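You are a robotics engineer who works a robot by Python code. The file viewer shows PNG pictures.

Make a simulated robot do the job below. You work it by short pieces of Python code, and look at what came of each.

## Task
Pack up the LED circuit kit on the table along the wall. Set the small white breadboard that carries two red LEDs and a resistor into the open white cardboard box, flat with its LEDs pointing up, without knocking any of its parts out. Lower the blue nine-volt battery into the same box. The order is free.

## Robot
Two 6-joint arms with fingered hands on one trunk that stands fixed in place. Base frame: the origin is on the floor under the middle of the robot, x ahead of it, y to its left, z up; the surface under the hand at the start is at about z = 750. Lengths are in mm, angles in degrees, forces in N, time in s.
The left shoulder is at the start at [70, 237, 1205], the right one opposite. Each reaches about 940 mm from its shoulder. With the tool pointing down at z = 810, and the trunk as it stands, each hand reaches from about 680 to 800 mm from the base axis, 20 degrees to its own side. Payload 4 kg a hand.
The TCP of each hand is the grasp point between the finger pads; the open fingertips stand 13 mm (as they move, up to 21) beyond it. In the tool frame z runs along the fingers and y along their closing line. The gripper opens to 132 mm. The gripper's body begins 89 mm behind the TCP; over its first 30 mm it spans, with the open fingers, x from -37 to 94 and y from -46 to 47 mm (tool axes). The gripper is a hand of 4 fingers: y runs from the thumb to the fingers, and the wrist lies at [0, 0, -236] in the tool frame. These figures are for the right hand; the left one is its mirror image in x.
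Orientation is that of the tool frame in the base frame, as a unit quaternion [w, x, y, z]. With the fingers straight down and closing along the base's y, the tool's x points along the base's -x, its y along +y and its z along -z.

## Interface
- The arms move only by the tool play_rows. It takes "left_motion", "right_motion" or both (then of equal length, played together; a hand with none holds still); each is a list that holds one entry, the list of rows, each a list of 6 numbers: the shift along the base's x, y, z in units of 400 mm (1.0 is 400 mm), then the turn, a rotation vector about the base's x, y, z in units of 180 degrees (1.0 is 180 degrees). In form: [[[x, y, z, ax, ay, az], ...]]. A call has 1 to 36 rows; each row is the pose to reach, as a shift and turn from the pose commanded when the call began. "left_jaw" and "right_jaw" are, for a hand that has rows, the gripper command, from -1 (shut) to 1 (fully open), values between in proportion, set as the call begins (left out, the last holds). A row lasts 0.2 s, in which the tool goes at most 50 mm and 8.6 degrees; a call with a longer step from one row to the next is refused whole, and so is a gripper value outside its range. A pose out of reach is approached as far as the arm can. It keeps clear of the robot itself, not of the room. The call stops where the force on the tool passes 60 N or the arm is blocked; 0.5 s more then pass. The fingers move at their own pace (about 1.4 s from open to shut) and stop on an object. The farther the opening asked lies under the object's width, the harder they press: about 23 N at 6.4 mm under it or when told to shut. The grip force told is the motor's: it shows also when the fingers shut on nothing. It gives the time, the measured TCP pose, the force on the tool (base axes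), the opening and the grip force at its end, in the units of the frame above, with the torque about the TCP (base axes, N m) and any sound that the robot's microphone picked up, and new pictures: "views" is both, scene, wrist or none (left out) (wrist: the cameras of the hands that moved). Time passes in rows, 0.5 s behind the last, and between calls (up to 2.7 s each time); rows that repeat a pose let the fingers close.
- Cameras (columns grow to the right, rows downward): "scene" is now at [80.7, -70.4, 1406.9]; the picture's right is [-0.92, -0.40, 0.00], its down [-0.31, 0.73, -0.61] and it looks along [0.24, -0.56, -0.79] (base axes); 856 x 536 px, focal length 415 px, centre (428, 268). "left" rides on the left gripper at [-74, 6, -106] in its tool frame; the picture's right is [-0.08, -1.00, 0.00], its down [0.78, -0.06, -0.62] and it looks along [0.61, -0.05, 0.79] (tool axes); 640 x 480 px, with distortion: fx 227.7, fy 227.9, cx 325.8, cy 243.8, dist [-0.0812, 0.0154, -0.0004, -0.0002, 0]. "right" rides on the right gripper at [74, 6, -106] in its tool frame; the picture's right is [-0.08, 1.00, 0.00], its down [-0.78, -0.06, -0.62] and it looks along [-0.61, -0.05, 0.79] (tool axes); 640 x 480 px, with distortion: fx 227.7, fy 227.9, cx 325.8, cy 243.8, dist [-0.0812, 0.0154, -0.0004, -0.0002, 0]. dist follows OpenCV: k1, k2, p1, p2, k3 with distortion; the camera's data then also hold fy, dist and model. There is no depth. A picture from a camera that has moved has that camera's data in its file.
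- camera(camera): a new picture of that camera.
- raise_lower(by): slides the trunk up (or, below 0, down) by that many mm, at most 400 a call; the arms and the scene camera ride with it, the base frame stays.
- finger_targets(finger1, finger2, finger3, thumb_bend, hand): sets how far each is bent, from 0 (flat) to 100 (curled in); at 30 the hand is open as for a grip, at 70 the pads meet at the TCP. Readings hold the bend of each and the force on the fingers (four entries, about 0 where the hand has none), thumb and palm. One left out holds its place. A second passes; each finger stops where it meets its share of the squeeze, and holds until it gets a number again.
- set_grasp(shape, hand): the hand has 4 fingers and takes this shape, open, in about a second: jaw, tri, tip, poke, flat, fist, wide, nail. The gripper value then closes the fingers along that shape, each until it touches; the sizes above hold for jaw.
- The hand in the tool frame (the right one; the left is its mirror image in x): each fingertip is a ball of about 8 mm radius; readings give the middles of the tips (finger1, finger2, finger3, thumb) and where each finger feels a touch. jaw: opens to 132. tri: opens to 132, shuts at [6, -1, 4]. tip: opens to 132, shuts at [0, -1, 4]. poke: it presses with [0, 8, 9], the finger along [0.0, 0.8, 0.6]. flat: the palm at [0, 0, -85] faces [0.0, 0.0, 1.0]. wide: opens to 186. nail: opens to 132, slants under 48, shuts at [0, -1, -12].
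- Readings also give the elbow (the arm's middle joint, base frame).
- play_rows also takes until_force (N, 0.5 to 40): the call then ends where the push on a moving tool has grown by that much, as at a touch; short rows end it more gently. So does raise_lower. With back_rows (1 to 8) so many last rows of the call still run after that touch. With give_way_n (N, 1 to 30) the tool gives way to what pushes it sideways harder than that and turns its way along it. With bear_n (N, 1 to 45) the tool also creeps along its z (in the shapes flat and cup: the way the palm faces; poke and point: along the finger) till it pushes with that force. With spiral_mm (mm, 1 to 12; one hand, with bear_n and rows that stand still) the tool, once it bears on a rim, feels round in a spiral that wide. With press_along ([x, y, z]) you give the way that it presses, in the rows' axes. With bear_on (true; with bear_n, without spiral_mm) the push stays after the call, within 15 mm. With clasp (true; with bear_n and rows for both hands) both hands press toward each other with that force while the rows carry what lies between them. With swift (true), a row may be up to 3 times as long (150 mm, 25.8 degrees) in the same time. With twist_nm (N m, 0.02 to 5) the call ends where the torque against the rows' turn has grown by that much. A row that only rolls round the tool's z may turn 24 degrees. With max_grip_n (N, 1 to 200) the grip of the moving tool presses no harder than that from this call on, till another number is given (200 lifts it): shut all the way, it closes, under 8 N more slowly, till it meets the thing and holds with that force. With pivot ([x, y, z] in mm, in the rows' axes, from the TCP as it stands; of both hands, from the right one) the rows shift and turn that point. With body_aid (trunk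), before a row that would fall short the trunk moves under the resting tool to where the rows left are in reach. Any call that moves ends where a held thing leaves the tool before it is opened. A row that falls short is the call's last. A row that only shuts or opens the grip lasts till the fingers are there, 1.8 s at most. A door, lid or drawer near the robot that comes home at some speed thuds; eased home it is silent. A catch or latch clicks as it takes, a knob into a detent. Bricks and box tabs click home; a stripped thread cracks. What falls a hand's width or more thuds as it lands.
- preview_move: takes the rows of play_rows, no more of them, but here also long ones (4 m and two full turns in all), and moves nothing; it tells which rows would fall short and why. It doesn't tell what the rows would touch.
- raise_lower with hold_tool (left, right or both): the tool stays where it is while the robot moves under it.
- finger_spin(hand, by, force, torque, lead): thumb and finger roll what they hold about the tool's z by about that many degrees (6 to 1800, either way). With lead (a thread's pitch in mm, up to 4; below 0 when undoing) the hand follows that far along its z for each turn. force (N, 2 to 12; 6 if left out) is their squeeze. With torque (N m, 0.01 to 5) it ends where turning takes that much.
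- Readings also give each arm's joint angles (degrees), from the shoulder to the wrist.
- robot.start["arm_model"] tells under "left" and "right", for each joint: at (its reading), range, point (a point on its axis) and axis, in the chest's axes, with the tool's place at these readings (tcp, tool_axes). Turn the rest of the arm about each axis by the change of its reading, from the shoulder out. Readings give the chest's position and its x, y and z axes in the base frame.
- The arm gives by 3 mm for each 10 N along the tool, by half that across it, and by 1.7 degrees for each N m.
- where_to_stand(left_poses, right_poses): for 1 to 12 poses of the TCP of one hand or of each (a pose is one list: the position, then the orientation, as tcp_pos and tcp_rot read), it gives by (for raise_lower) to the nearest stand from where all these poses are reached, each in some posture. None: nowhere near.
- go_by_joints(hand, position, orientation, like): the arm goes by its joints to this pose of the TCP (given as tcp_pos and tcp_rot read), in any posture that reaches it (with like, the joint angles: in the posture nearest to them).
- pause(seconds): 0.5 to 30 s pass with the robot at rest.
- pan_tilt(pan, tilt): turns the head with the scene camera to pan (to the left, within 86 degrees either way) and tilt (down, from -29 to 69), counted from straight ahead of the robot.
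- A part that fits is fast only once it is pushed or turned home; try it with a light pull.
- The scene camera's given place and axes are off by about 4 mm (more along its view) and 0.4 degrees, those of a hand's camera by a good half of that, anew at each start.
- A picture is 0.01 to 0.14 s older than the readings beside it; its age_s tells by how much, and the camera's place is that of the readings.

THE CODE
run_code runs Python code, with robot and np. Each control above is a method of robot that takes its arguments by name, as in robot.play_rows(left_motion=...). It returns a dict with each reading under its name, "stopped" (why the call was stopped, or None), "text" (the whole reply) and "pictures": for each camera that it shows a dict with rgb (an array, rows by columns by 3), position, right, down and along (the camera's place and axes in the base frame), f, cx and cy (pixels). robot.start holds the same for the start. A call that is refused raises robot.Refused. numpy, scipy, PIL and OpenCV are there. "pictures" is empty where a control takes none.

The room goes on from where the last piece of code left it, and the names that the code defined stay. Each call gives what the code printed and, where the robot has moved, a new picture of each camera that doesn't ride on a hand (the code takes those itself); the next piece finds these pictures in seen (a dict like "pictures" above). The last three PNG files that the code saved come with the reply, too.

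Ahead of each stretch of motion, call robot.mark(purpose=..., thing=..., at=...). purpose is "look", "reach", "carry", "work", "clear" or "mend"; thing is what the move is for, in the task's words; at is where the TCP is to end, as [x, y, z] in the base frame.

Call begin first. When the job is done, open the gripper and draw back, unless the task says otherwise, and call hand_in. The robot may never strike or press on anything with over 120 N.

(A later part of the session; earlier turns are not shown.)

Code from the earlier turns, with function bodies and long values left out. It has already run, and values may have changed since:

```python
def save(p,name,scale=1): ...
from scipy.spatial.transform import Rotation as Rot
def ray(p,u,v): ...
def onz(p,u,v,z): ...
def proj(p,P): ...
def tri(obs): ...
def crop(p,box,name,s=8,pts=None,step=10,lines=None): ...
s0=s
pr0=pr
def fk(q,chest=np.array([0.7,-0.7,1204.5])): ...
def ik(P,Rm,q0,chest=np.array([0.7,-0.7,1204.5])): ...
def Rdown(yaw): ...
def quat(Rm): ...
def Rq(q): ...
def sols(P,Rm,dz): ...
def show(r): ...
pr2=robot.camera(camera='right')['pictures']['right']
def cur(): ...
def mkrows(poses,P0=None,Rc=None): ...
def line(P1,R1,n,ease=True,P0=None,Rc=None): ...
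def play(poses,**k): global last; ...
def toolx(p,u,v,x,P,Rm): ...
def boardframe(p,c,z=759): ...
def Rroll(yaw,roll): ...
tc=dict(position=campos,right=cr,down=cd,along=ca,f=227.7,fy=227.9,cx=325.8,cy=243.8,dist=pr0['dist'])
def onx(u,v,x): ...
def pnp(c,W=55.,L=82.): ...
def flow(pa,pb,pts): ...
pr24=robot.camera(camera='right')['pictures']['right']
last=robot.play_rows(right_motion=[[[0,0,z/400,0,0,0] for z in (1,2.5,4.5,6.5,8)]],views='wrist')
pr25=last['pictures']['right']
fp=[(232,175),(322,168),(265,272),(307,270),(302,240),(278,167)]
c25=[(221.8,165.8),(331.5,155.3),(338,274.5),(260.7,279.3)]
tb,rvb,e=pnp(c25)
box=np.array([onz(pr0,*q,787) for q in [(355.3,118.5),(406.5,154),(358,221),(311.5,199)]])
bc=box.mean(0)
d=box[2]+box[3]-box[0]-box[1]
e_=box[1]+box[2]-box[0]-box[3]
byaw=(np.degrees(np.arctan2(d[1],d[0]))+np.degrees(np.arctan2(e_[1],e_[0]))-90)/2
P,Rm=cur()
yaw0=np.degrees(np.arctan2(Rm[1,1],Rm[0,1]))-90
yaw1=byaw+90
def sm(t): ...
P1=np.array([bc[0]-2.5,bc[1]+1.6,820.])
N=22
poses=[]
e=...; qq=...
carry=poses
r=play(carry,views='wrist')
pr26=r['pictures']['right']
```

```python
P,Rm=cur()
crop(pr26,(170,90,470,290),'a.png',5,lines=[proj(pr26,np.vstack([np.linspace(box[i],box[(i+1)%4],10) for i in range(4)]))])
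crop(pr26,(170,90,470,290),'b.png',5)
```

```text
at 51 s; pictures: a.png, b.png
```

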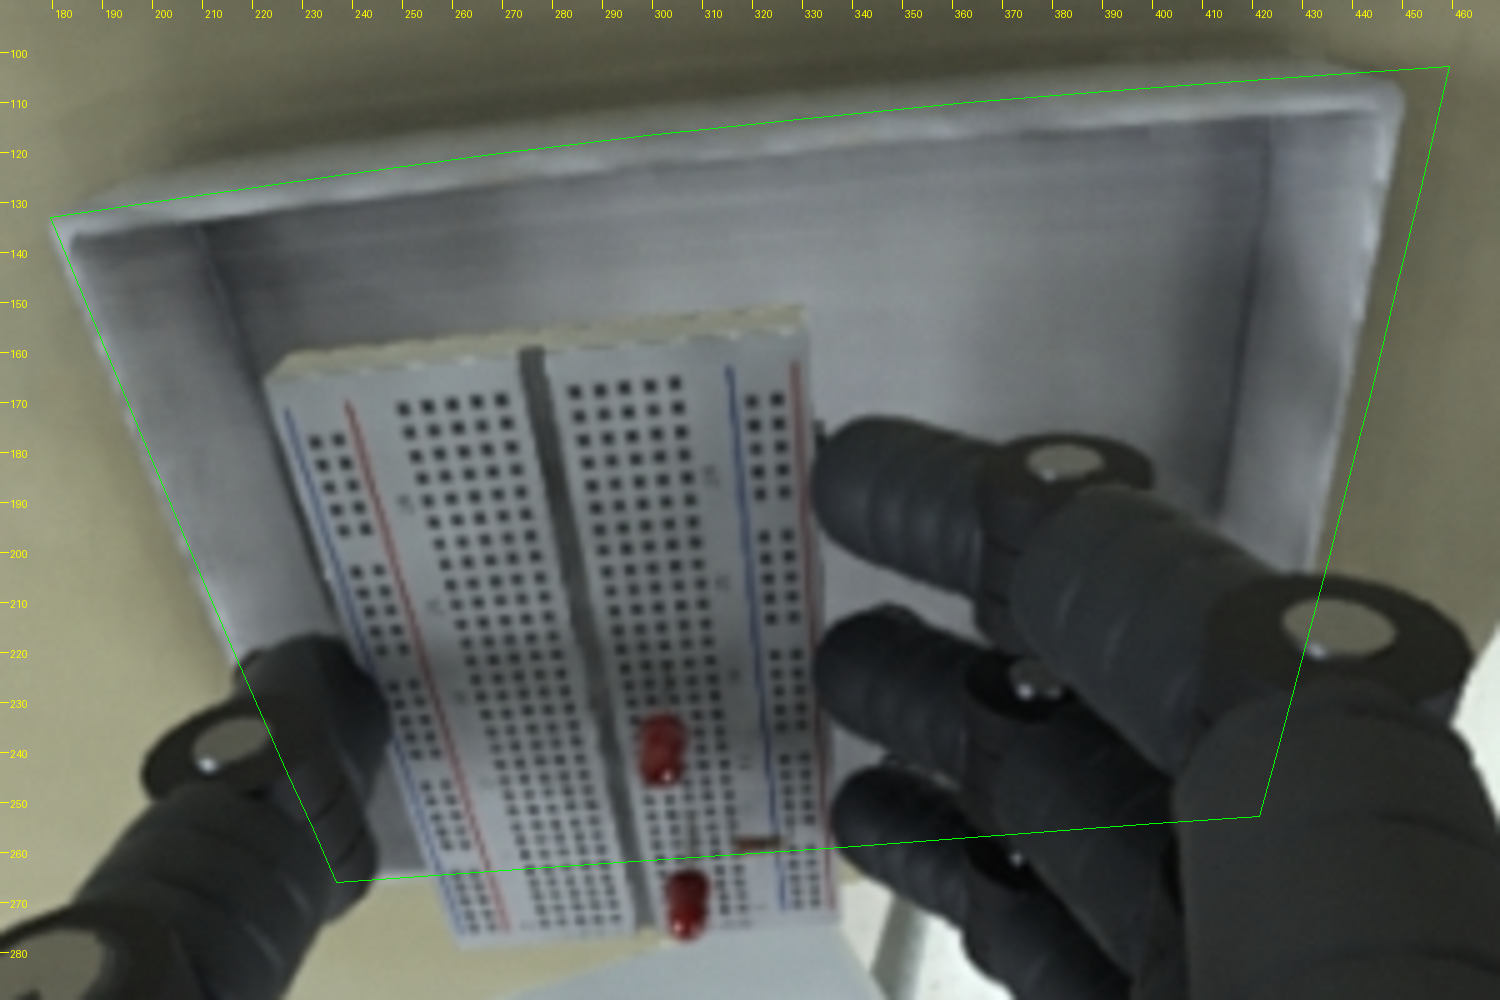

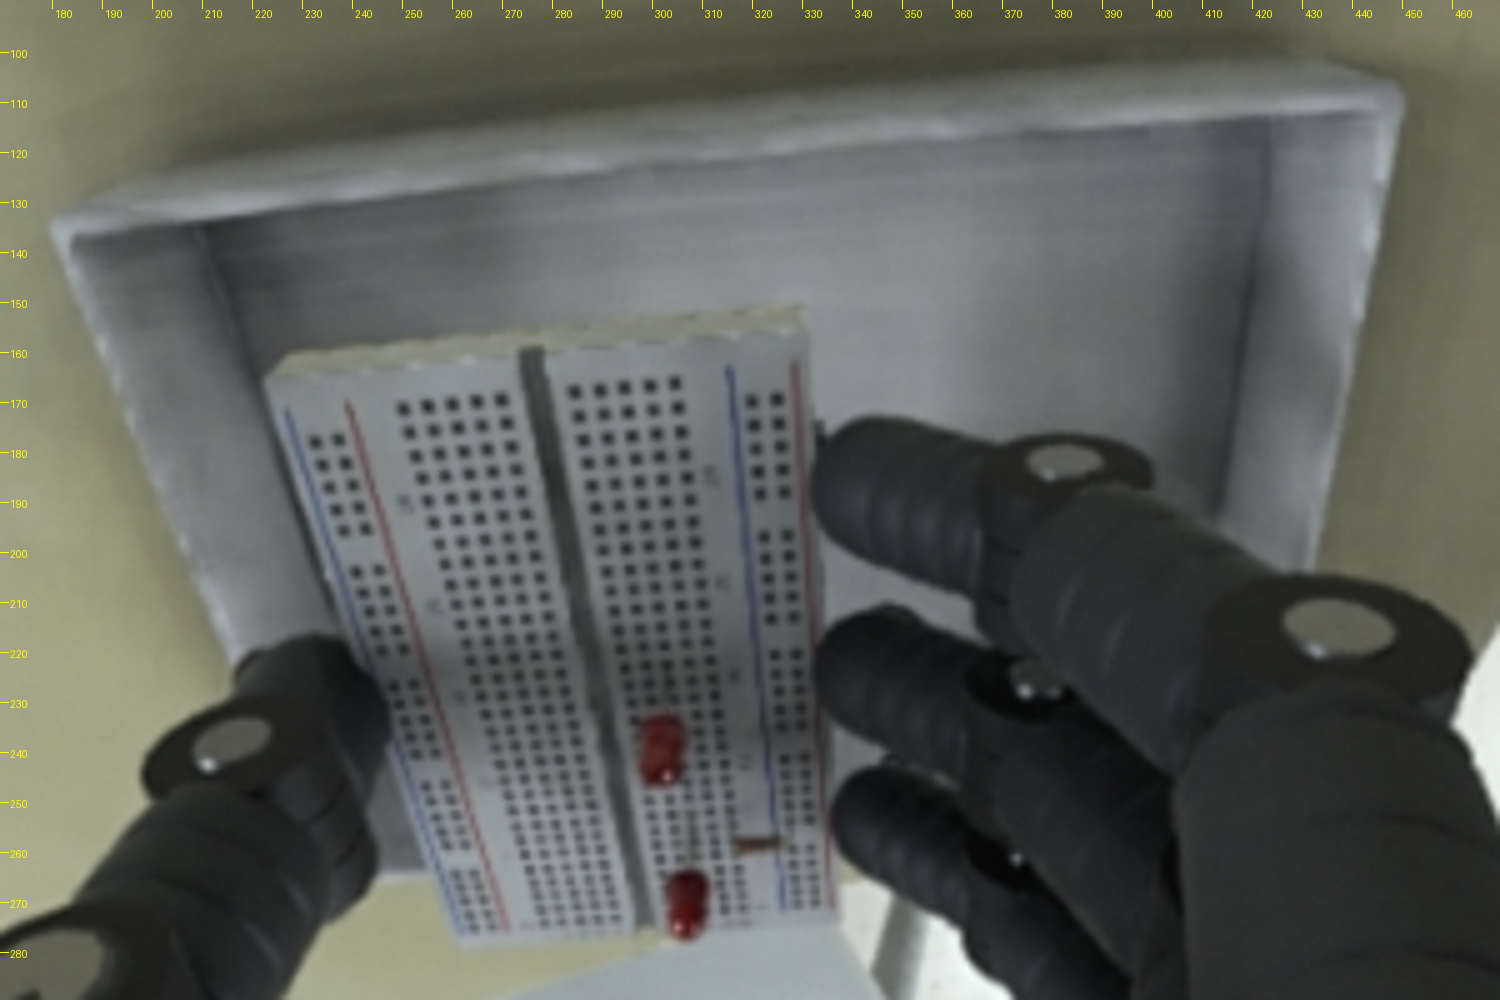

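```python
Rbx=Rdown(57.0)
def tb_(X): return Rbx.T@(X-P)
for z in (785,787,789):
    print(z,[tb_(onz(pr26,*q,z))[:2] for q in [(183.5,137),(445.5,112),(216,215),(430,200),(250,264),(339.5,259)]])
print('floor',[tb_(onz(pr26,*q,752))[:2] for q in [(210,137),(235,205),(423,116),(414,190)]])
print(tri([(pr26,181,134),(pr0,311.5,199),(s0,308,244.8)]),tri([(pr26,448.5,109),(pr0,355.3,118.5),(pr2,572,179.5)]))
c26=[(222,165.5),(331,154.7),(337.7,274),(261,279)];tb,rvb,e=pnp(c26);print(tb,rvb,e)
print('board ctr',tb_(P+Rm@tb),'tilt',np.degrees(Rot.from_matrix(Rbx.T@Rm).as_rotvec()))
```

```text
785 [array([ 50.1, -80.3]), array([50.6, 71.5]), array([ -3.8, -79.8]), array([-4.6, 72.6]), array([-53. , -68.5]), array([-53.7,   7.2])]
787 [array([ 50.4, -79.1]), array([50.9, 70.6]), array([ -2.7, -78.6]), array([-3.5, 71.6]), array([-51.2, -67.5]), array([-51.9,   7.2])]
789 [array([ 50.8, -77.8]), array([51.2, 69.6]), array([ -1.6, -77.4]), array([-2.4, 70.6]), array([-49.4, -66.4]), array([-50.1,   7.2])]
floor [array([ 42.5, -80.5]), array([-13.6, -79.2]), array([43.6, 71.6]), array([-12.3,  73. ])]
(array([ 509.9, -468.8,  790.4]), [0.9, 0.8, 1.2]) (array([ 381.5, -384.1,  779.9]), [1.3, 1.7, 0.7])
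[ -0.8 -21.8   6.8] [ 1.7 -0.5  0.3] 0.25
board ctr [ -0.7 -21.8   7. ] tilt [-0.6  0.3  0.1]
at 51 s; pictures: none, as the robot has not moved
```

```python
zs=[-4,-9,-14,-19,-24,-29,-34,-39,-43,-46,-48.5,-50.5,-52,-53.5,-55,-56.5]
last=robot.play_rows(right_motion=[[[-0.6/400,-0.5/400,z/400,0,0,0] for z in zs]],until_force=2,views='wrist');show(last)
pr27=last['pictures']['right'];save(pr27,'r27.png',2)
```

```text
stopped stopped in row 14 (right hand): the force on the tool changed by as much as was asked; the commanded pose now lies on the row's line, as far along as the tool got
clock 54.6
right_tcp_pos [473.2, -381.2, 769.5]
right_tcp_rot [-0.004, -0.476, 0.88, 0.003]
right_contact_force [-1.1, 0.3, 1.7]
right_ft_torque [0.02, 0.02, 0.01]
right_finger_gap 58.5
right_finger_force 6.6
right_shape fingers
right_bend [67.0, 67.0, 67.0, 48.0]
right_finger forces [0.9, 3.6, 1.6, 0.1, 6.2, 0.0]
right_fingertips [[22.6, 13.0, 7.0], [0.0, 12.0, 7.1], [-23.3, 11.3, 6.4], [-0.4, -56.8, 5.8]]
right_joint angles [6.5, 18.1, 0.0, 76.9, -161.9, 84.6, 29.1]
chest position [1.6, 0.7, 1405.6]
  + right_touch [[23.6, 5.7, 6.9], [0.1, 5.3, 7.8], [-23.0, 6.3, 7.1], [-0.2, -50.3, 6.1]]
  + right joints allow a turn about the tool's z of [140.0, -200.0]
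  + stopped in row 14 (right hand) the force on the tool changed by as much as was asked; the commanded pose now lies on the row's line, as far along as the tool got
at 55 s; pictures: scene, r27.png
```

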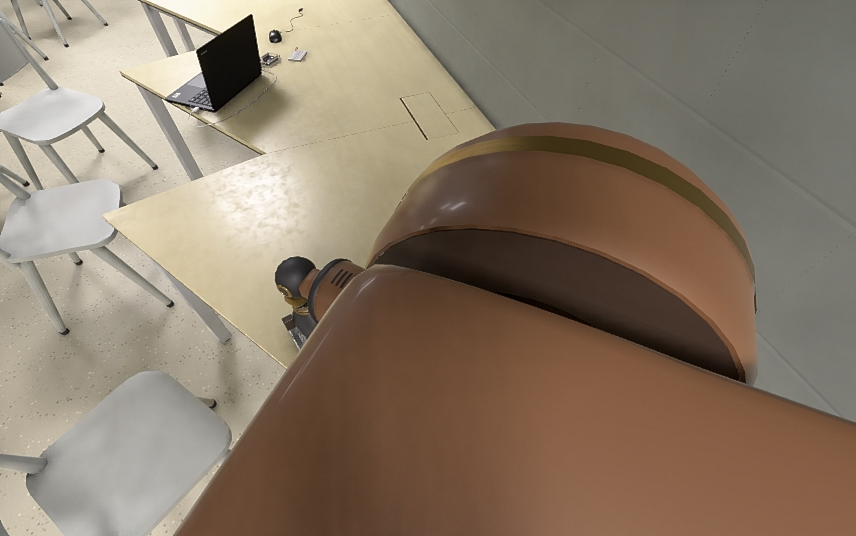

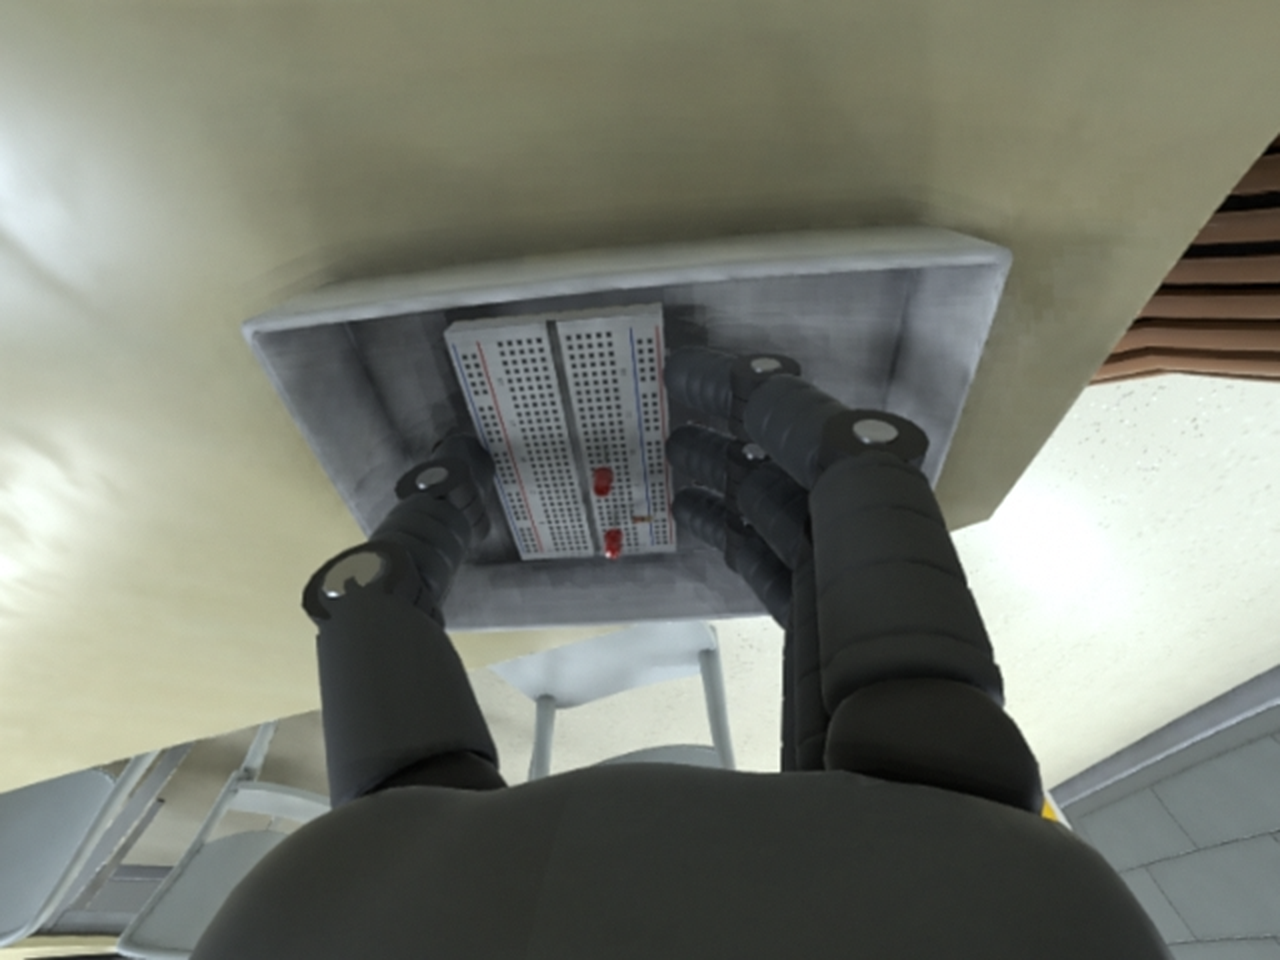

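```python
robot.mark(purpose='clear',thing='breadboard',at=[473,-381,830])
last=robot.finger_targets(finger1=63,finger2=63,finger3=63,thumb_bend=45.5,hand='right');show(last)
pr28=robot.camera(camera='right')['pictures']['right'];crop(pr28,(110,105,520,330),'a.png',3)
```

```text
stopped None
clock 55.9
right_tcp_pos [473.2, -381.3, 769.1]
right_tcp_rot [-0.004, -0.476, 0.88, 0.003]
right_contact_force [-0.2, 0.0, -0.2]
right_ft_torque [0.0, -0.02, 0.01]
right_finger_gap 61.0
right_finger_force 0.1
right_shape fingers
right_bend [63.0, 63.0, 63.0, 45.0]
right_finger forces [0.2, 0.1, 0.1, 0.0, 0.2, 0.0]
right_fingertips [[22.9, 19.2, 6.7], [0.2, 19.7, 4.7], [-22.9, 19.5, 5.4], [0.7, -52.5, 3.8]]
right_joint angles [6.5, 18.1, 0.0, 76.8, -161.9, 84.5, 29.1]
chest position [1.6, 0.6, 1405.6]
  + left_mean force [0.03, -0.08, -0.16]
  + right_mean force [-0.09, 0.1, 0.12]
  + right_touch [None, None, None, [-0.3, -43.3, 6.5]]
at 56 s; pictures: scene, a.png
```

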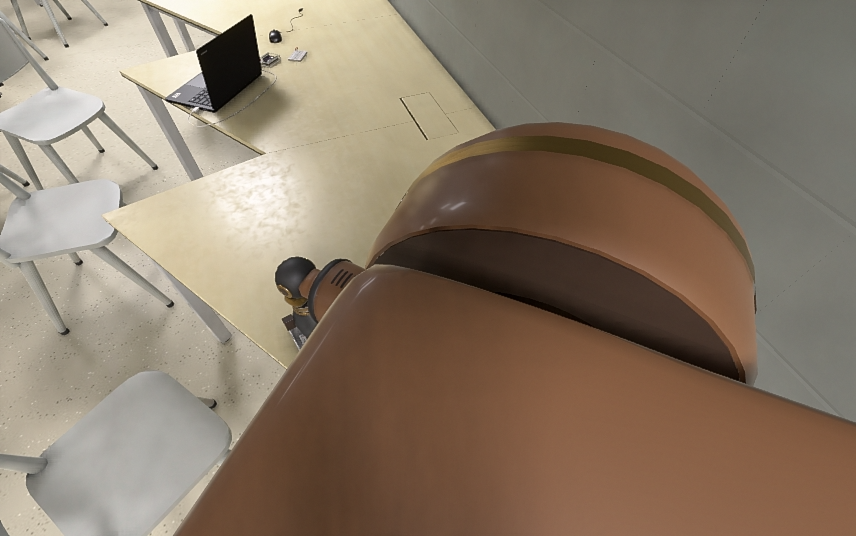

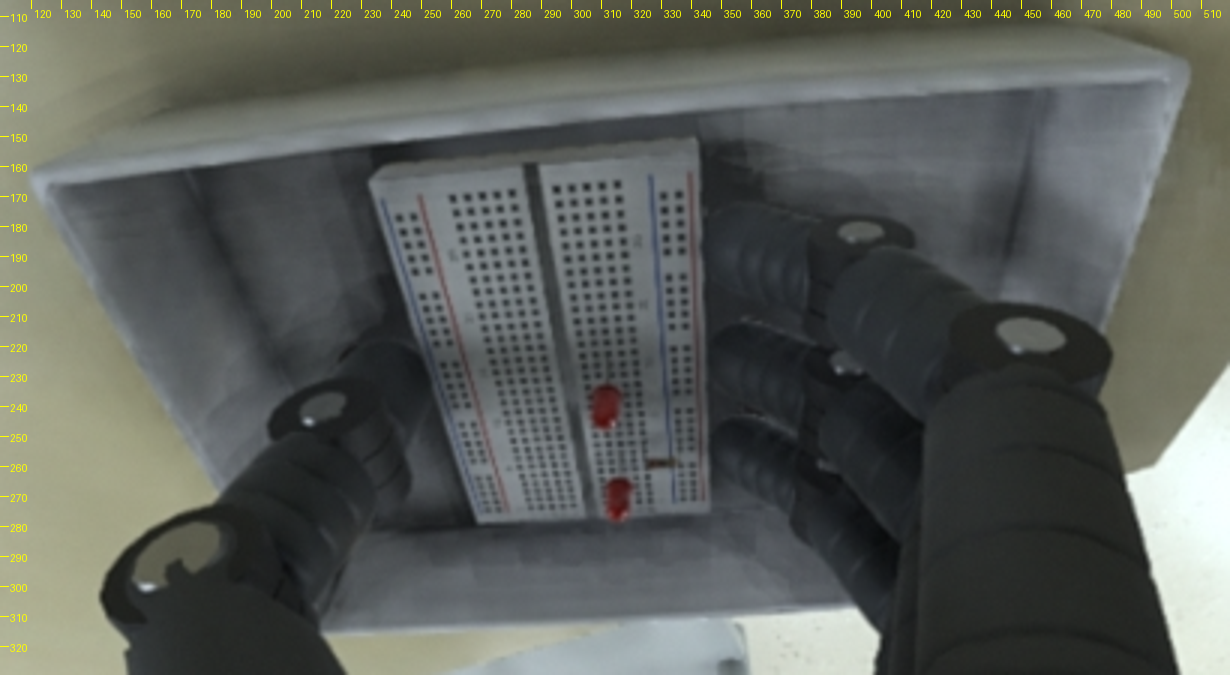

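```python
last=robot.finger_targets(finger1=61,finger2=61,finger3=61,thumb_bend=41.5,hand='right');show(last)
ft=np.array(last['right_fingertips'])
if ft[1,1]-ft[3,1]>76 and max(last['right_finger forces'])<0.4:
    last=robot.play_rows(right_motion=[[[0,0,z/400,0,0,0] for z in (4,11,22,35,47,56)]],views='wrist');show(last)
pr29=robot.camera(camera='right')['pictures']['right'];crop(pr29,(150,80,490,300),'a.png',4)
```

```text
stopped None
clock 57.1
right_tcp_pos [473.2, -381.3, 769.1]
right_tcp_rot [-0.004, -0.476, 0.88, 0.003]
right_contact_force [-0.2, 0.2, -0.1]
right_ft_torque [0.05, 0.02, -0.03]
right_finger_gap 70.5
right_finger_force 0.1
right_shape fingers
right_bend [61.0, 61.0, 61.0, 42.0]
right_finger forces [0.0, 0.0, 0.0, 0.0, 0.1, 0.0]
right_fingertips [[23.3, 22.9, 6.4], [-0.3, 21.2, 5.4], [-23.1, 23.7, 6.7], [0.1, -60.3, 3.6]]
right_joint angles [6.5, 18.1, 0.0, 76.9, -161.9, 84.5, 29.1]
chest position [1.6, 0.7, 1405.6]
  + left_mean force [-0.37, -0.28, -0.03]
  + right_mean force [0.08, -0.08, -0.13]
stopped None
clock 58.7
right_tcp_pos [473.6, -380.2, 824.6]
right_tcp_rot [-0.002, -0.476, 0.88, 0.003]
right_contact_force [0.4, -0.5, 0.6]
right_ft_torque [0.0, 0.03, -0.03]
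right_finger_gap 70.8
right_finger_force 0.0
right_shape fingers
right_bend [61.0, 61.0, 61.0, 42.0]
right_finger forces [0.0, 0.0, 0.0, 0.0, 0.1, 0.1]
right_fingertips [[23.3, 22.9, 6.4], [-0.3, 21.2, 5.4], [-23.1, 23.7, 6.7], [0.1, -60.3, 3.6]]
right_joint angles [5.3, 20.8, 0.0, 87.3, -159.2, 93.1, 32.2]
chest position [1.5, 0.6, 1405.6]
  + right joints allow a turn about the tool's z of [140.0, -200.0]
at 59 s; pictures: scene, a.png
```

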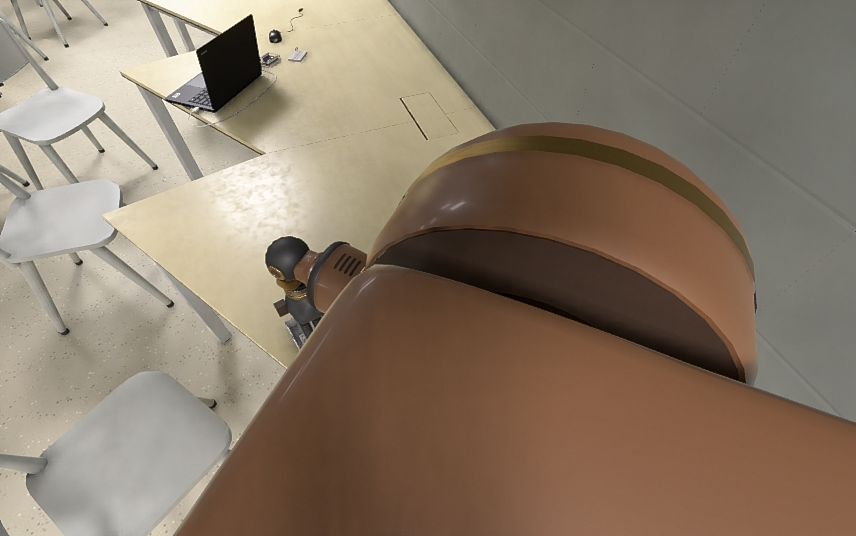

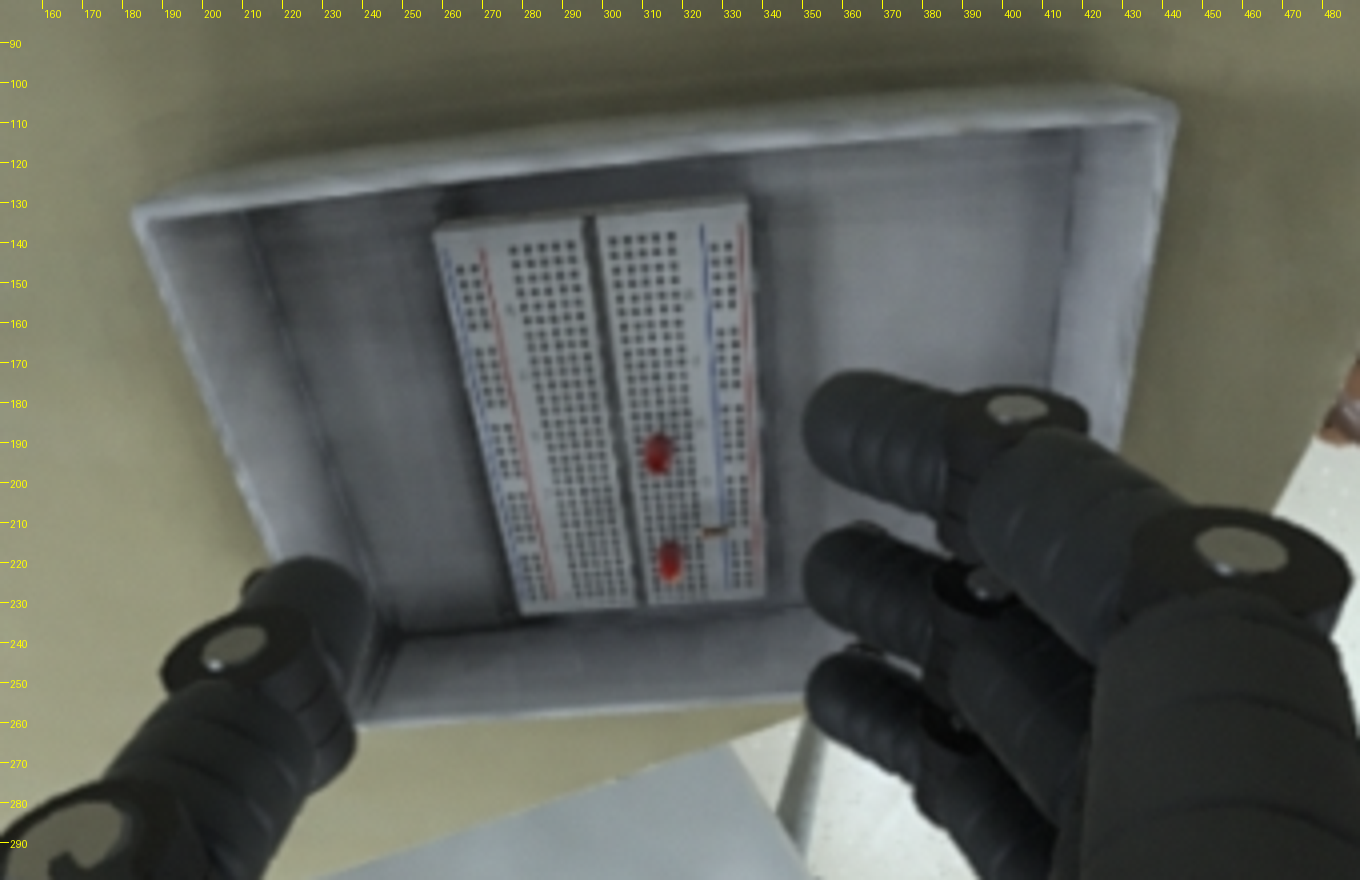

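```python
P,Rm=cur();yaw0=np.degrees(np.arctan2(Rm[1,1],Rm[0,1]))-90
def arc(P,P1,yaw0,yaw1,N,bump):
    out=[]
    for i in range(1,N+1):
        t=i/N;s_=.25*t+.75*sm(t);p=P+(np.array(P1,float)-P)*s_;p[2]+=bump*np.sin(np.pi*t)
        out.append((p,Rdown(yaw0+(yaw1-yaw0)*s_)))
    return out
poses=arc(P,[355,-734,830],yaw0,-1.5,15,18)
pv=robot.preview_move(right_motion=[mkrows(poses+[(np.array([355,-734,790.]),Rdown(-1.5))])]);print(pv['text'])
print([q for q,_ in sols((446,-363,792),Rdown(-33),201) if q[1]<90])
if 'every row is in reach' in pv['text']:
    robot.mark(purpose='reach',thing='battery',at=[355,-734,791])
    r=play(poses,right_jaw=-0.35,views='wrist')
    pr30=r['pictures']['right'];save(pr30,'r30.png',2);crop(pr30,(270,140,380,260),'a.png',8)
```

```text
every row is in reach
right fingertips at the last pose, as now bent (base frame): [[332.0, -712.0, 785.0], [355.0, -713.0, 786.0], [378.0, -713.0, 785.0], [353.0, -795.0, 788.0]]
[array([   0.6,   18.2,    0. ,   88. , -161.8,   88.7,  122.4])]
stopped None
clock 62.2
right_tcp_pos [354.7, -734.9, 832.7]
right_tcp_rot [-0.001, 0.013, 1.0, 0.001]
right_contact_force [0.0, -0.4, 0.9]
right_ft_torque [0.0, -0.04, 0.02]
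right_finger_gap 42.2
right_finger_force 0.1
right_shape jaw
right_bend [57.0, 57.0, 57.0, 57.0]
right_finger forces [0.0, 0.0, 0.0, 0.0, 0.1, 0.1]
right_fingertips [[23.3, 29.1, 5.0], [0.2, 29.6, 5.2], [-23.0, 28.9, 4.6], [-0.1, -31.6, 3.9]]
right_joint angles [3.9, 54.5, 0.0, 47.5, -120.1, 70.1, 55.6]
chest position [1.5, 0.4, 1405.6]
  + right joints allow a turn about the tool's z of [110.0, -220.0]
at 62 s; pictures: scene, r30.png, a.png
```

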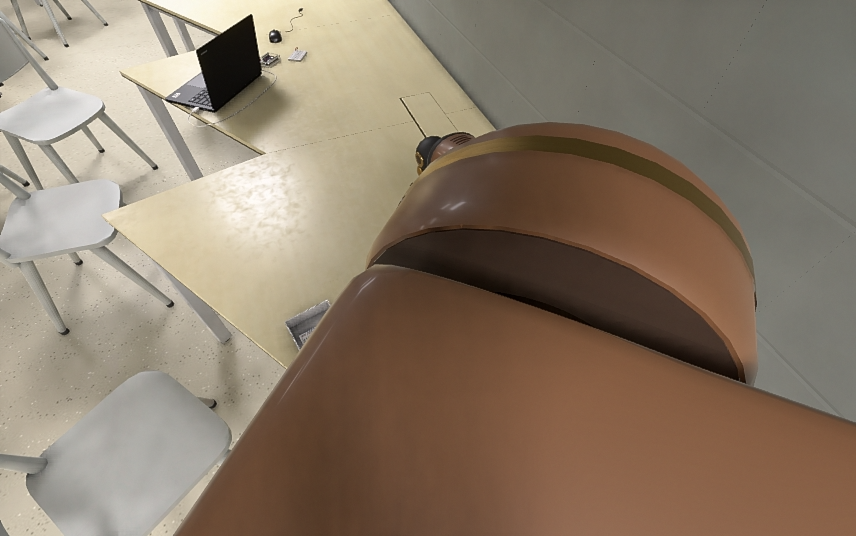

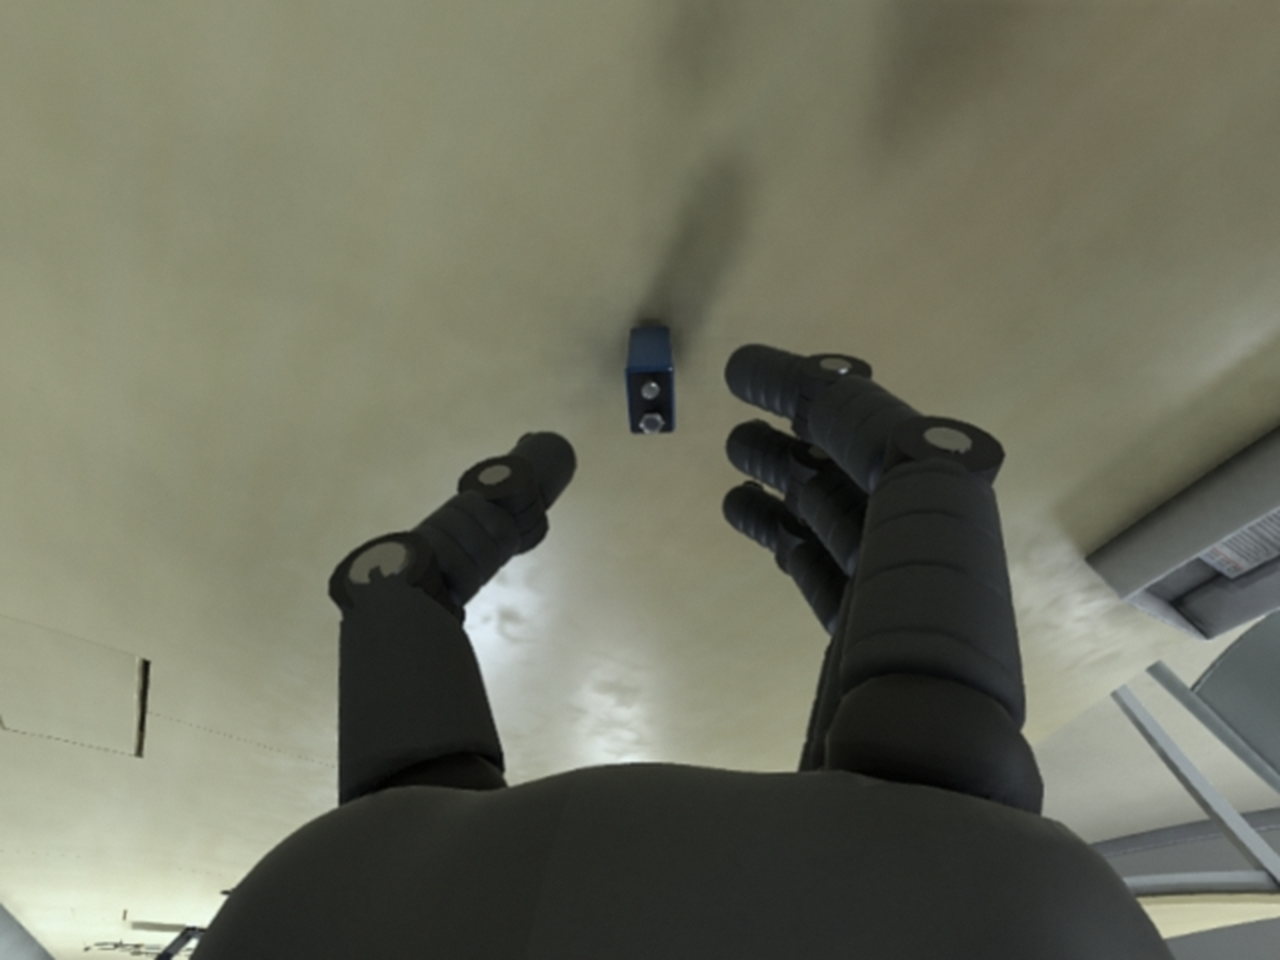

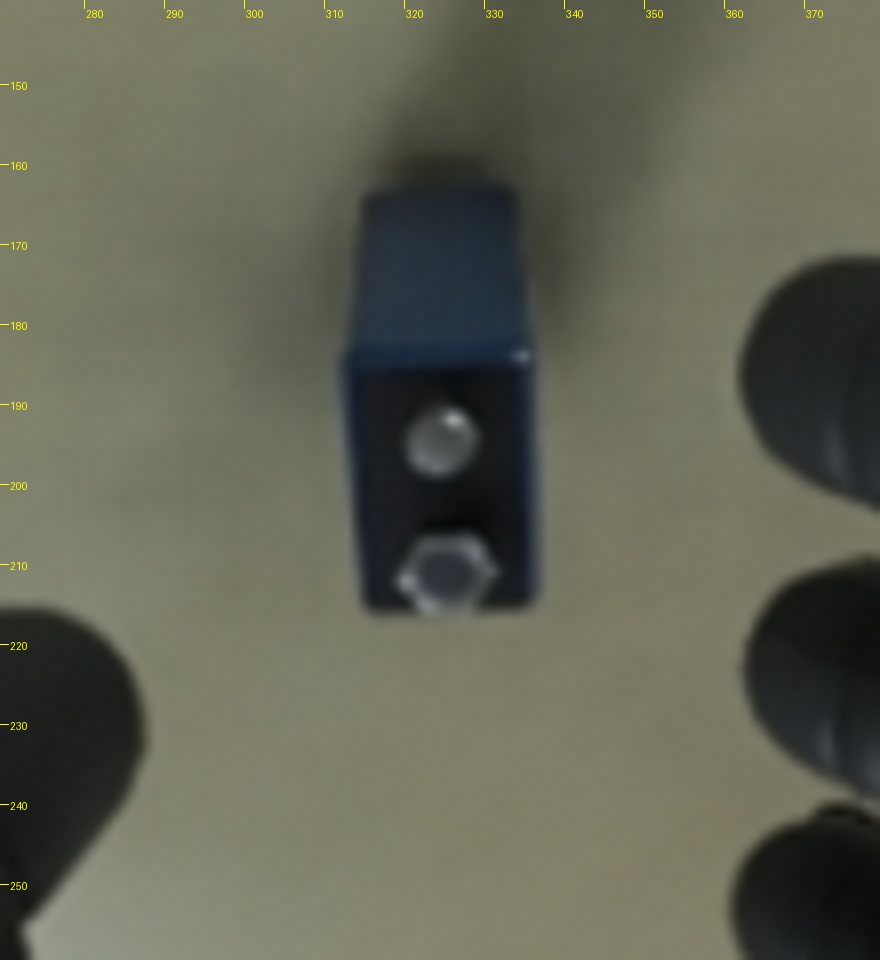

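```python
P,Rm=cur()
print('foot',[onz(pr30,*q,750) for q in [(314.5,163.3),(334.3,162.3)]])
for z in (793,795,797):
    tp=np.array([onz(pr30,*q,z) for q in [(311.7,183.5),(336.5,182.5),(337,215.7),(314.3,216.5)]]);print(z,tp.tolist().__repr__()[:0],tp.round(1).tolist(),tp.mean(0))
    d=tp[3]+tp[2]-tp[0]-tp[1];e_=tp[1]+tp[2]-tp[0]-tp[3];print(np.degrees(np.arctan2(d[1],d[0])),np.degrees(np.arctan2(e_[1],e_[0]))-90)
print(tri([(pr0,136.7,124.3),(pr2,222.5,298),(pr30,324.7,195)]),tri([(pr0,140.7,132.5),(pr2,230.5,304.5),(pr30,325.3,211.5)]))
```

```text
foot [array([ 343.2, -743.9,  750. ]), array([ 344.1, -727.4,  750. ])]
793  [[342.7, -744.1, 793.0], [343.8, -727.3, 793.0], [369.8, -728.9, 793.0], [368.7, -745.8, 793.0]] [ 356.2 -736.5  793. ]
-3.71367561319798 -3.64175163648072
795  [[341.9, -743.8, 795.0], [342.9, -727.3, 795.0], [368.6, -728.9, 795.0], [367.5, -745.6, 795.0]] [ 355.2 -736.4  795. ]
-3.7136756131977604 -3.641751636480393
797  [[341.0, -743.6, 797.0], [342.1, -727.3, 797.0], [367.4, -728.9, 797.0], [366.3, -745.3, 797.0]] [ 354.2 -736.3  797. ]
-3.7136756131977875 -3.6417516364806204
(array([ 350.6, -736. ,  794.2]), [1.0, 0.9, 0.9]) (array([ 363.7, -736.6,  793.7]), [1.4, 0.6, 1.1])
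at 62 s; pictures: none, as the robot has not moved
```

```python
robot.mark(purpose='reach',thing='battery',at=[356.6,-736,788])
r=play(line([356.6,-736,788],Rdown(-3.7),6),right_jaw=-0.55,views='wrist')
pr31=r['pictures']['right'];crop(pr31,(250,150,410,290),'a.png',7,pts=proj(tc,last['right_fingertips']))
```

```text
stopped None
clock 63.9
right_tcp_pos [355.5, -736.6, 785.5]
right_tcp_rot [0.003, 0.032, 0.999, -0.004]
right_contact_force [0.6, 0.2, 0.0]
right_ft_torque [0.0, -0.01, 0.04]
right_finger_gap 29.7
right_finger_force 0.0
right_shape jaw
right_bend [61.0, 61.0, 61.0, 61.0]
right_finger forces [0.1, 0.0, 0.0, 0.0, 0.0, 0.0]
right_fingertips [[23.5, 23.0, 6.3], [-0.5, 23.3, 4.7], [-23.5, 23.4, 5.3], [0.0, -24.0, 3.1]]
right_joint angles [13.6, 48.5, 0.0, 32.1, -126.8, 64.6, 49.4]
chest position [1.1, 0.5, 1405.6]
  + right joints allow a turn about the tool's z of [120.0, -220.0]
at 64 s; pictures: scene, a.png
```

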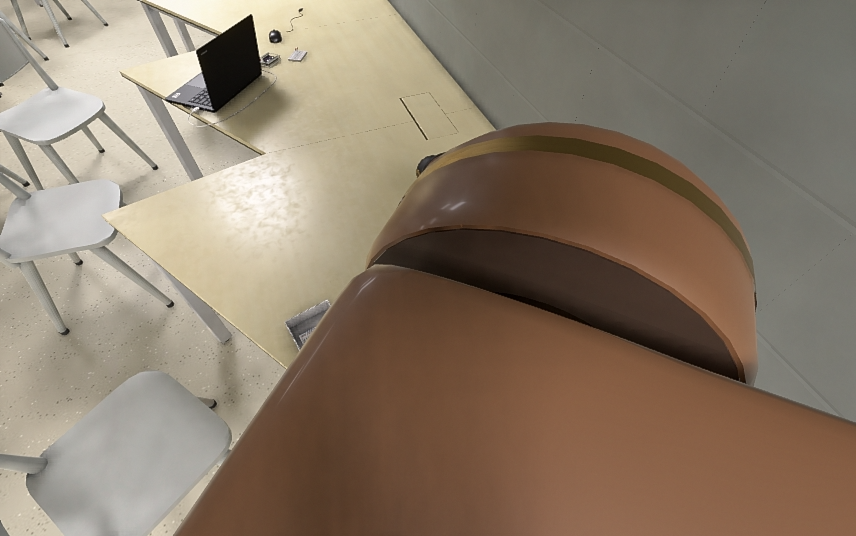

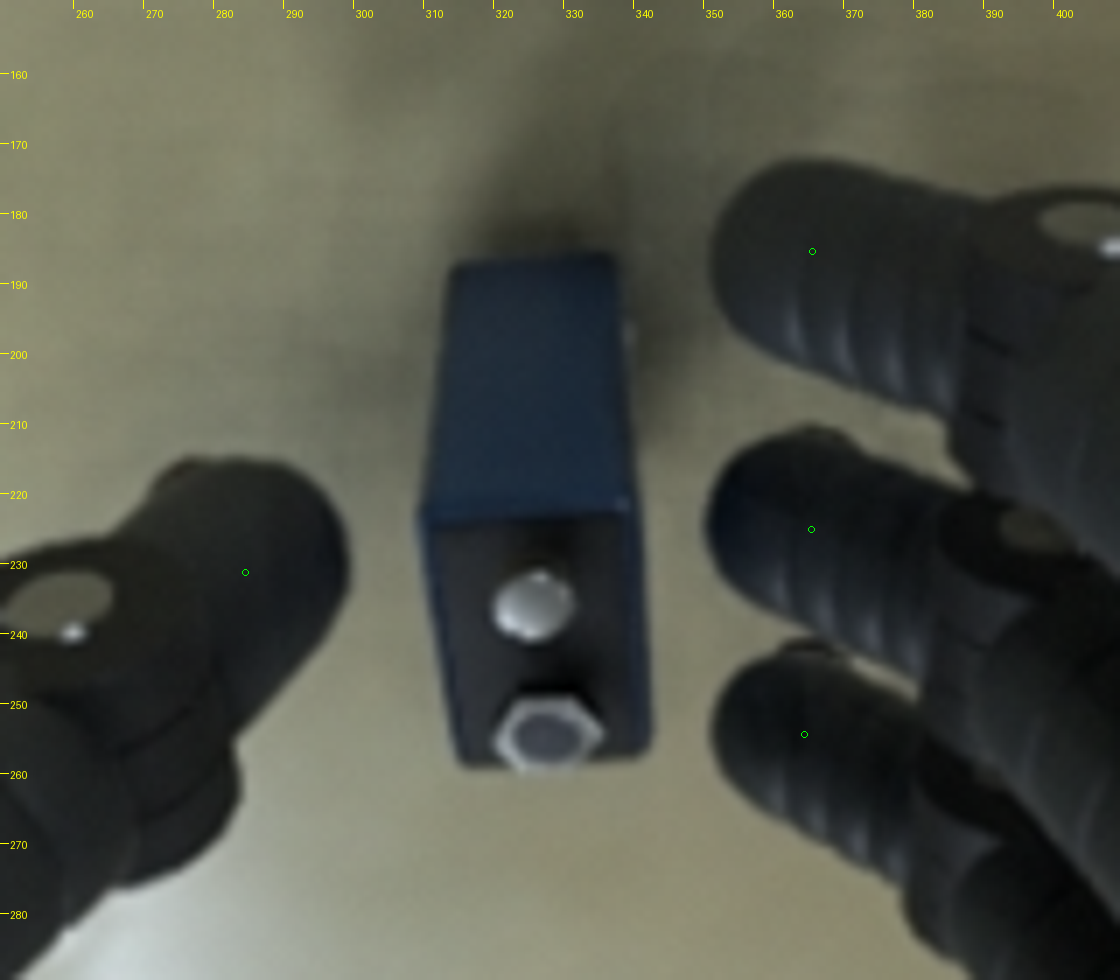

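```python
P,Rm=cur()
print(np.array([Rm.T@(onz(pr31,*q,793.5)-P) for q in [(309.3,221.7),(340.7,220.3),(342.7,257.7),(314.3,259.7)]]))
print(np.array([Rm.T@(onz(pr31,*q,750)-P) for q in [(313.5,187),(337.3,185.5)]]))
last=robot.play_rows(right_motion=[[[0,0,0,0,0,0]]*2],right_jaw=-0.88,max_grip_n=10,views='wrist');show(last)
pr32=last['pictures']['right'];crop(pr32,(250,150,410,290),'a.png',7,pts=proj(tc,last['right_fingertips']))
```

```text
[[ 14.1  -7.7  -8. ]
 [ 13.7   8.1  -8.1]
 [-11.4   8.3  -8. ]
 [-11.7  -8.   -7.9]]
[[13.5 -7.5 35.5]
 [13.3  8.2 35.4]]
stopped None
clock 65.6
right_tcp_pos [355.7, -736.3, 785.5]
right_tcp_rot [0.003, 0.032, 0.999, -0.004]
right_contact_force [0.5, 0.3, -0.1]
right_ft_torque [0.03, -0.02, 0.0]
right_finger_gap 12.0
right_finger_force 10.0
right_shape jaw
right_bend [70.0, 64.0, 70.0, 67.0]
right_finger forces [0.0, 5.3, 0.1, 0.0, 5.5, 0.0]
right_fingertips [[23.3, 8.4, 2.6], [0.7, 17.6, 5.9], [-23.0, 10.3, 2.8], [-0.2, -12.6, 2.3]]
right_joint angles [13.6, 48.5, 0.0, 32.1, -126.8, 64.6, 49.4]
chest position [1.4, 0.7, 1405.6]
  + left_mean force [-0.16, 0.02, 0.06]
  + right_mean force [-0.12, -0.06, -0.01]
  + right_touch [None, [-0.7, 12.3, 5.2], None, [0.1, -5.0, 2.9]]
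  + right joints allow a turn about the tool's z of [120.0, -220.0]
at 66 s; pictures: scene, a.png
```

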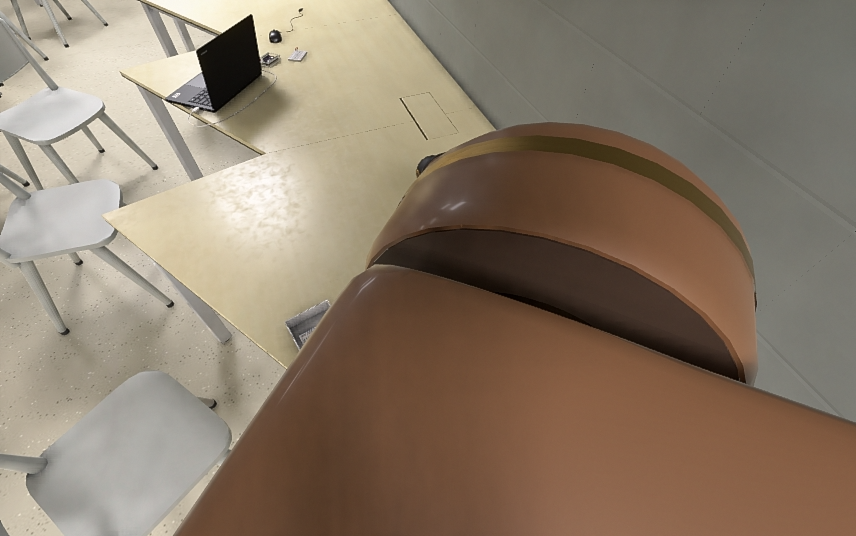

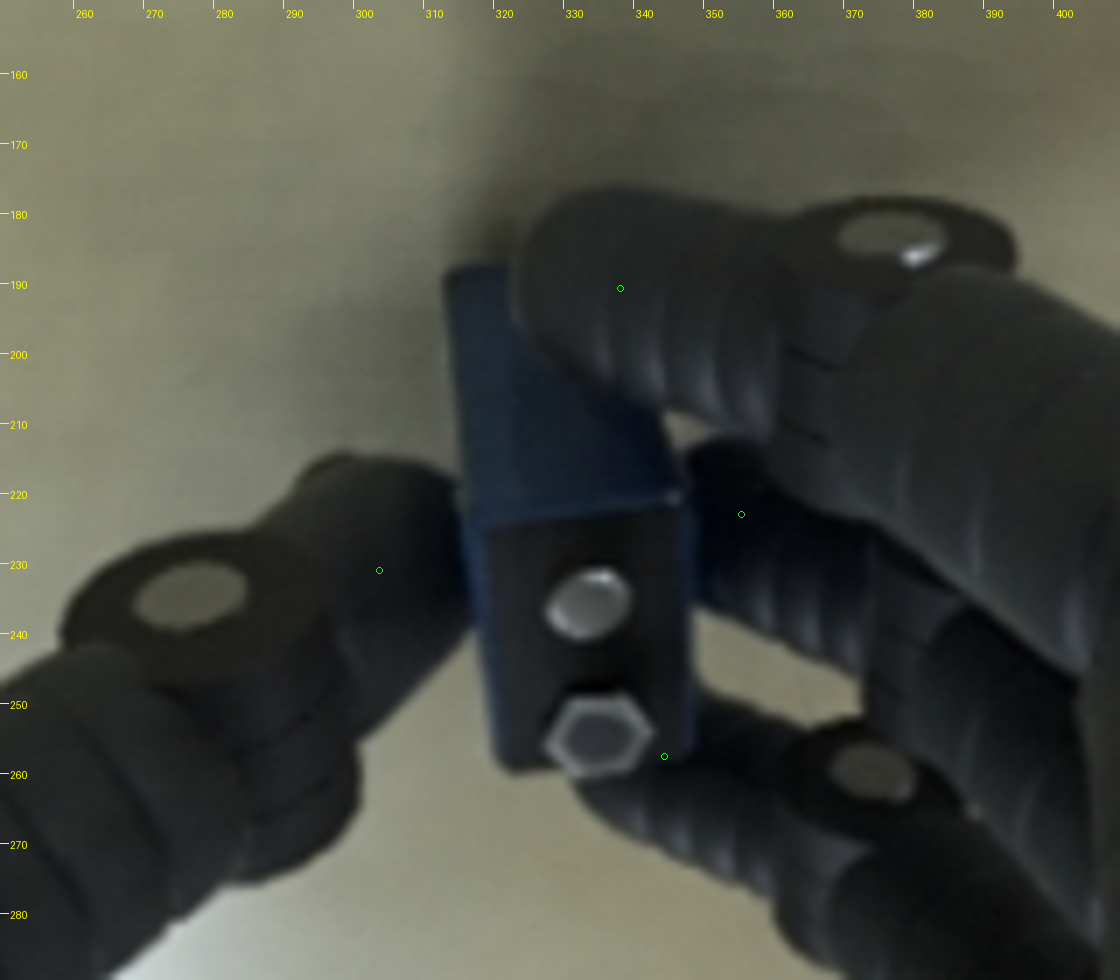

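```python
P,Rm=cur()
O=np.array([473.8,-381.5,0]);xb=Rbx[:,0];yb=Rbx[:,1]
P1=O+34*yb+4*xb;P1[2]=838;print(P1)
R1=Rroll(-33,5);rv=Rot.from_matrix(R1@Rm.T).as_rotvec();N=20;poses=[]
for i in range(1,N+1):
    t=i/N;s_=sm((t-.1)/.9);p=P+(P1-P)*s_;p[2]=P[2]+(848-P[2])*sm(t/.45)-(848-P1[2])*sm((t-.65)/.35)
    poses.append((p,Rot.from_rotvec(rv*s_).as_matrix()@Rm))
pe=P1.copy();pe[2]=786
pv=robot.preview_move(right_motion=[mkrows(poses+[(pe,R1)])]);print(pv['text'])
print(ik(pe,R1,[0.6,18.2,0,88,-161.8,88.7,122.4],np.array(last['chest position']))[:2])
if 'every row is in reach' in pv['text']:
    robot.mark(purpose='carry',thing='battery',at=[float(P1[0]),float(P1[1]),788])
    r=play(poses,views='wrist')
    pr33=r['pictures']['right'];save(pr33,'r33.png',2);crop(pr33,(250,150,410,290),'a.png',7,pts=proj(tc,last['right_fingertips']))
```

```text
[ 443.1 -366.3  838. ]
every row is in reach
right fingertips at the last pose, as now bent (base frame): [[429.0, -347.0, 785.0], [453.0, -351.0, 783.0], [468.0, -370.0, 785.0], [437.0, -376.0, 784.0]]
(array([  -1.6,   21.5,    0. ,   87.9, -154.2,   83.8,  121.9]), np.float64(4.824691967723455e-13))
stopped None
clock 70.1
right_tcp_pos [444.5, -366.5, 837.1]
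right_tcp_rot [0.01, 0.284, 0.958, 0.042]
right_contact_force [0.1, 0.4, 0.5]
right_ft_torque [0.01, 0.02, -0.01]
right_finger_gap 10.4
right_finger_force 9.5
right_shape jaw
right_bend [71.0, 65.0, 70.0, 67.0]
right_finger forces [0.0, 6.2, 0.1, 0.0, 6.2, 0.0]
right_fingertips [[23.6, 7.1, 3.1], [0.3, 17.0, 5.8], [-22.9, 8.6, 3.3], [-1.1, -13.2, 2.9]]
right_joint angles [-1.9, 24.6, 0.0, 96.1, -151.2, 91.0, 125.8]
chest position [1.6, 0.6, 1405.6]
  + right_touch [None, [0.0, 11.0, 4.5], None, [-0.5, -5.8, 3.8]]
  + right joints allow a turn about the tool's z of [40.0, -290.0]
at 70 s; pictures: scene, r33.png, a.png
```

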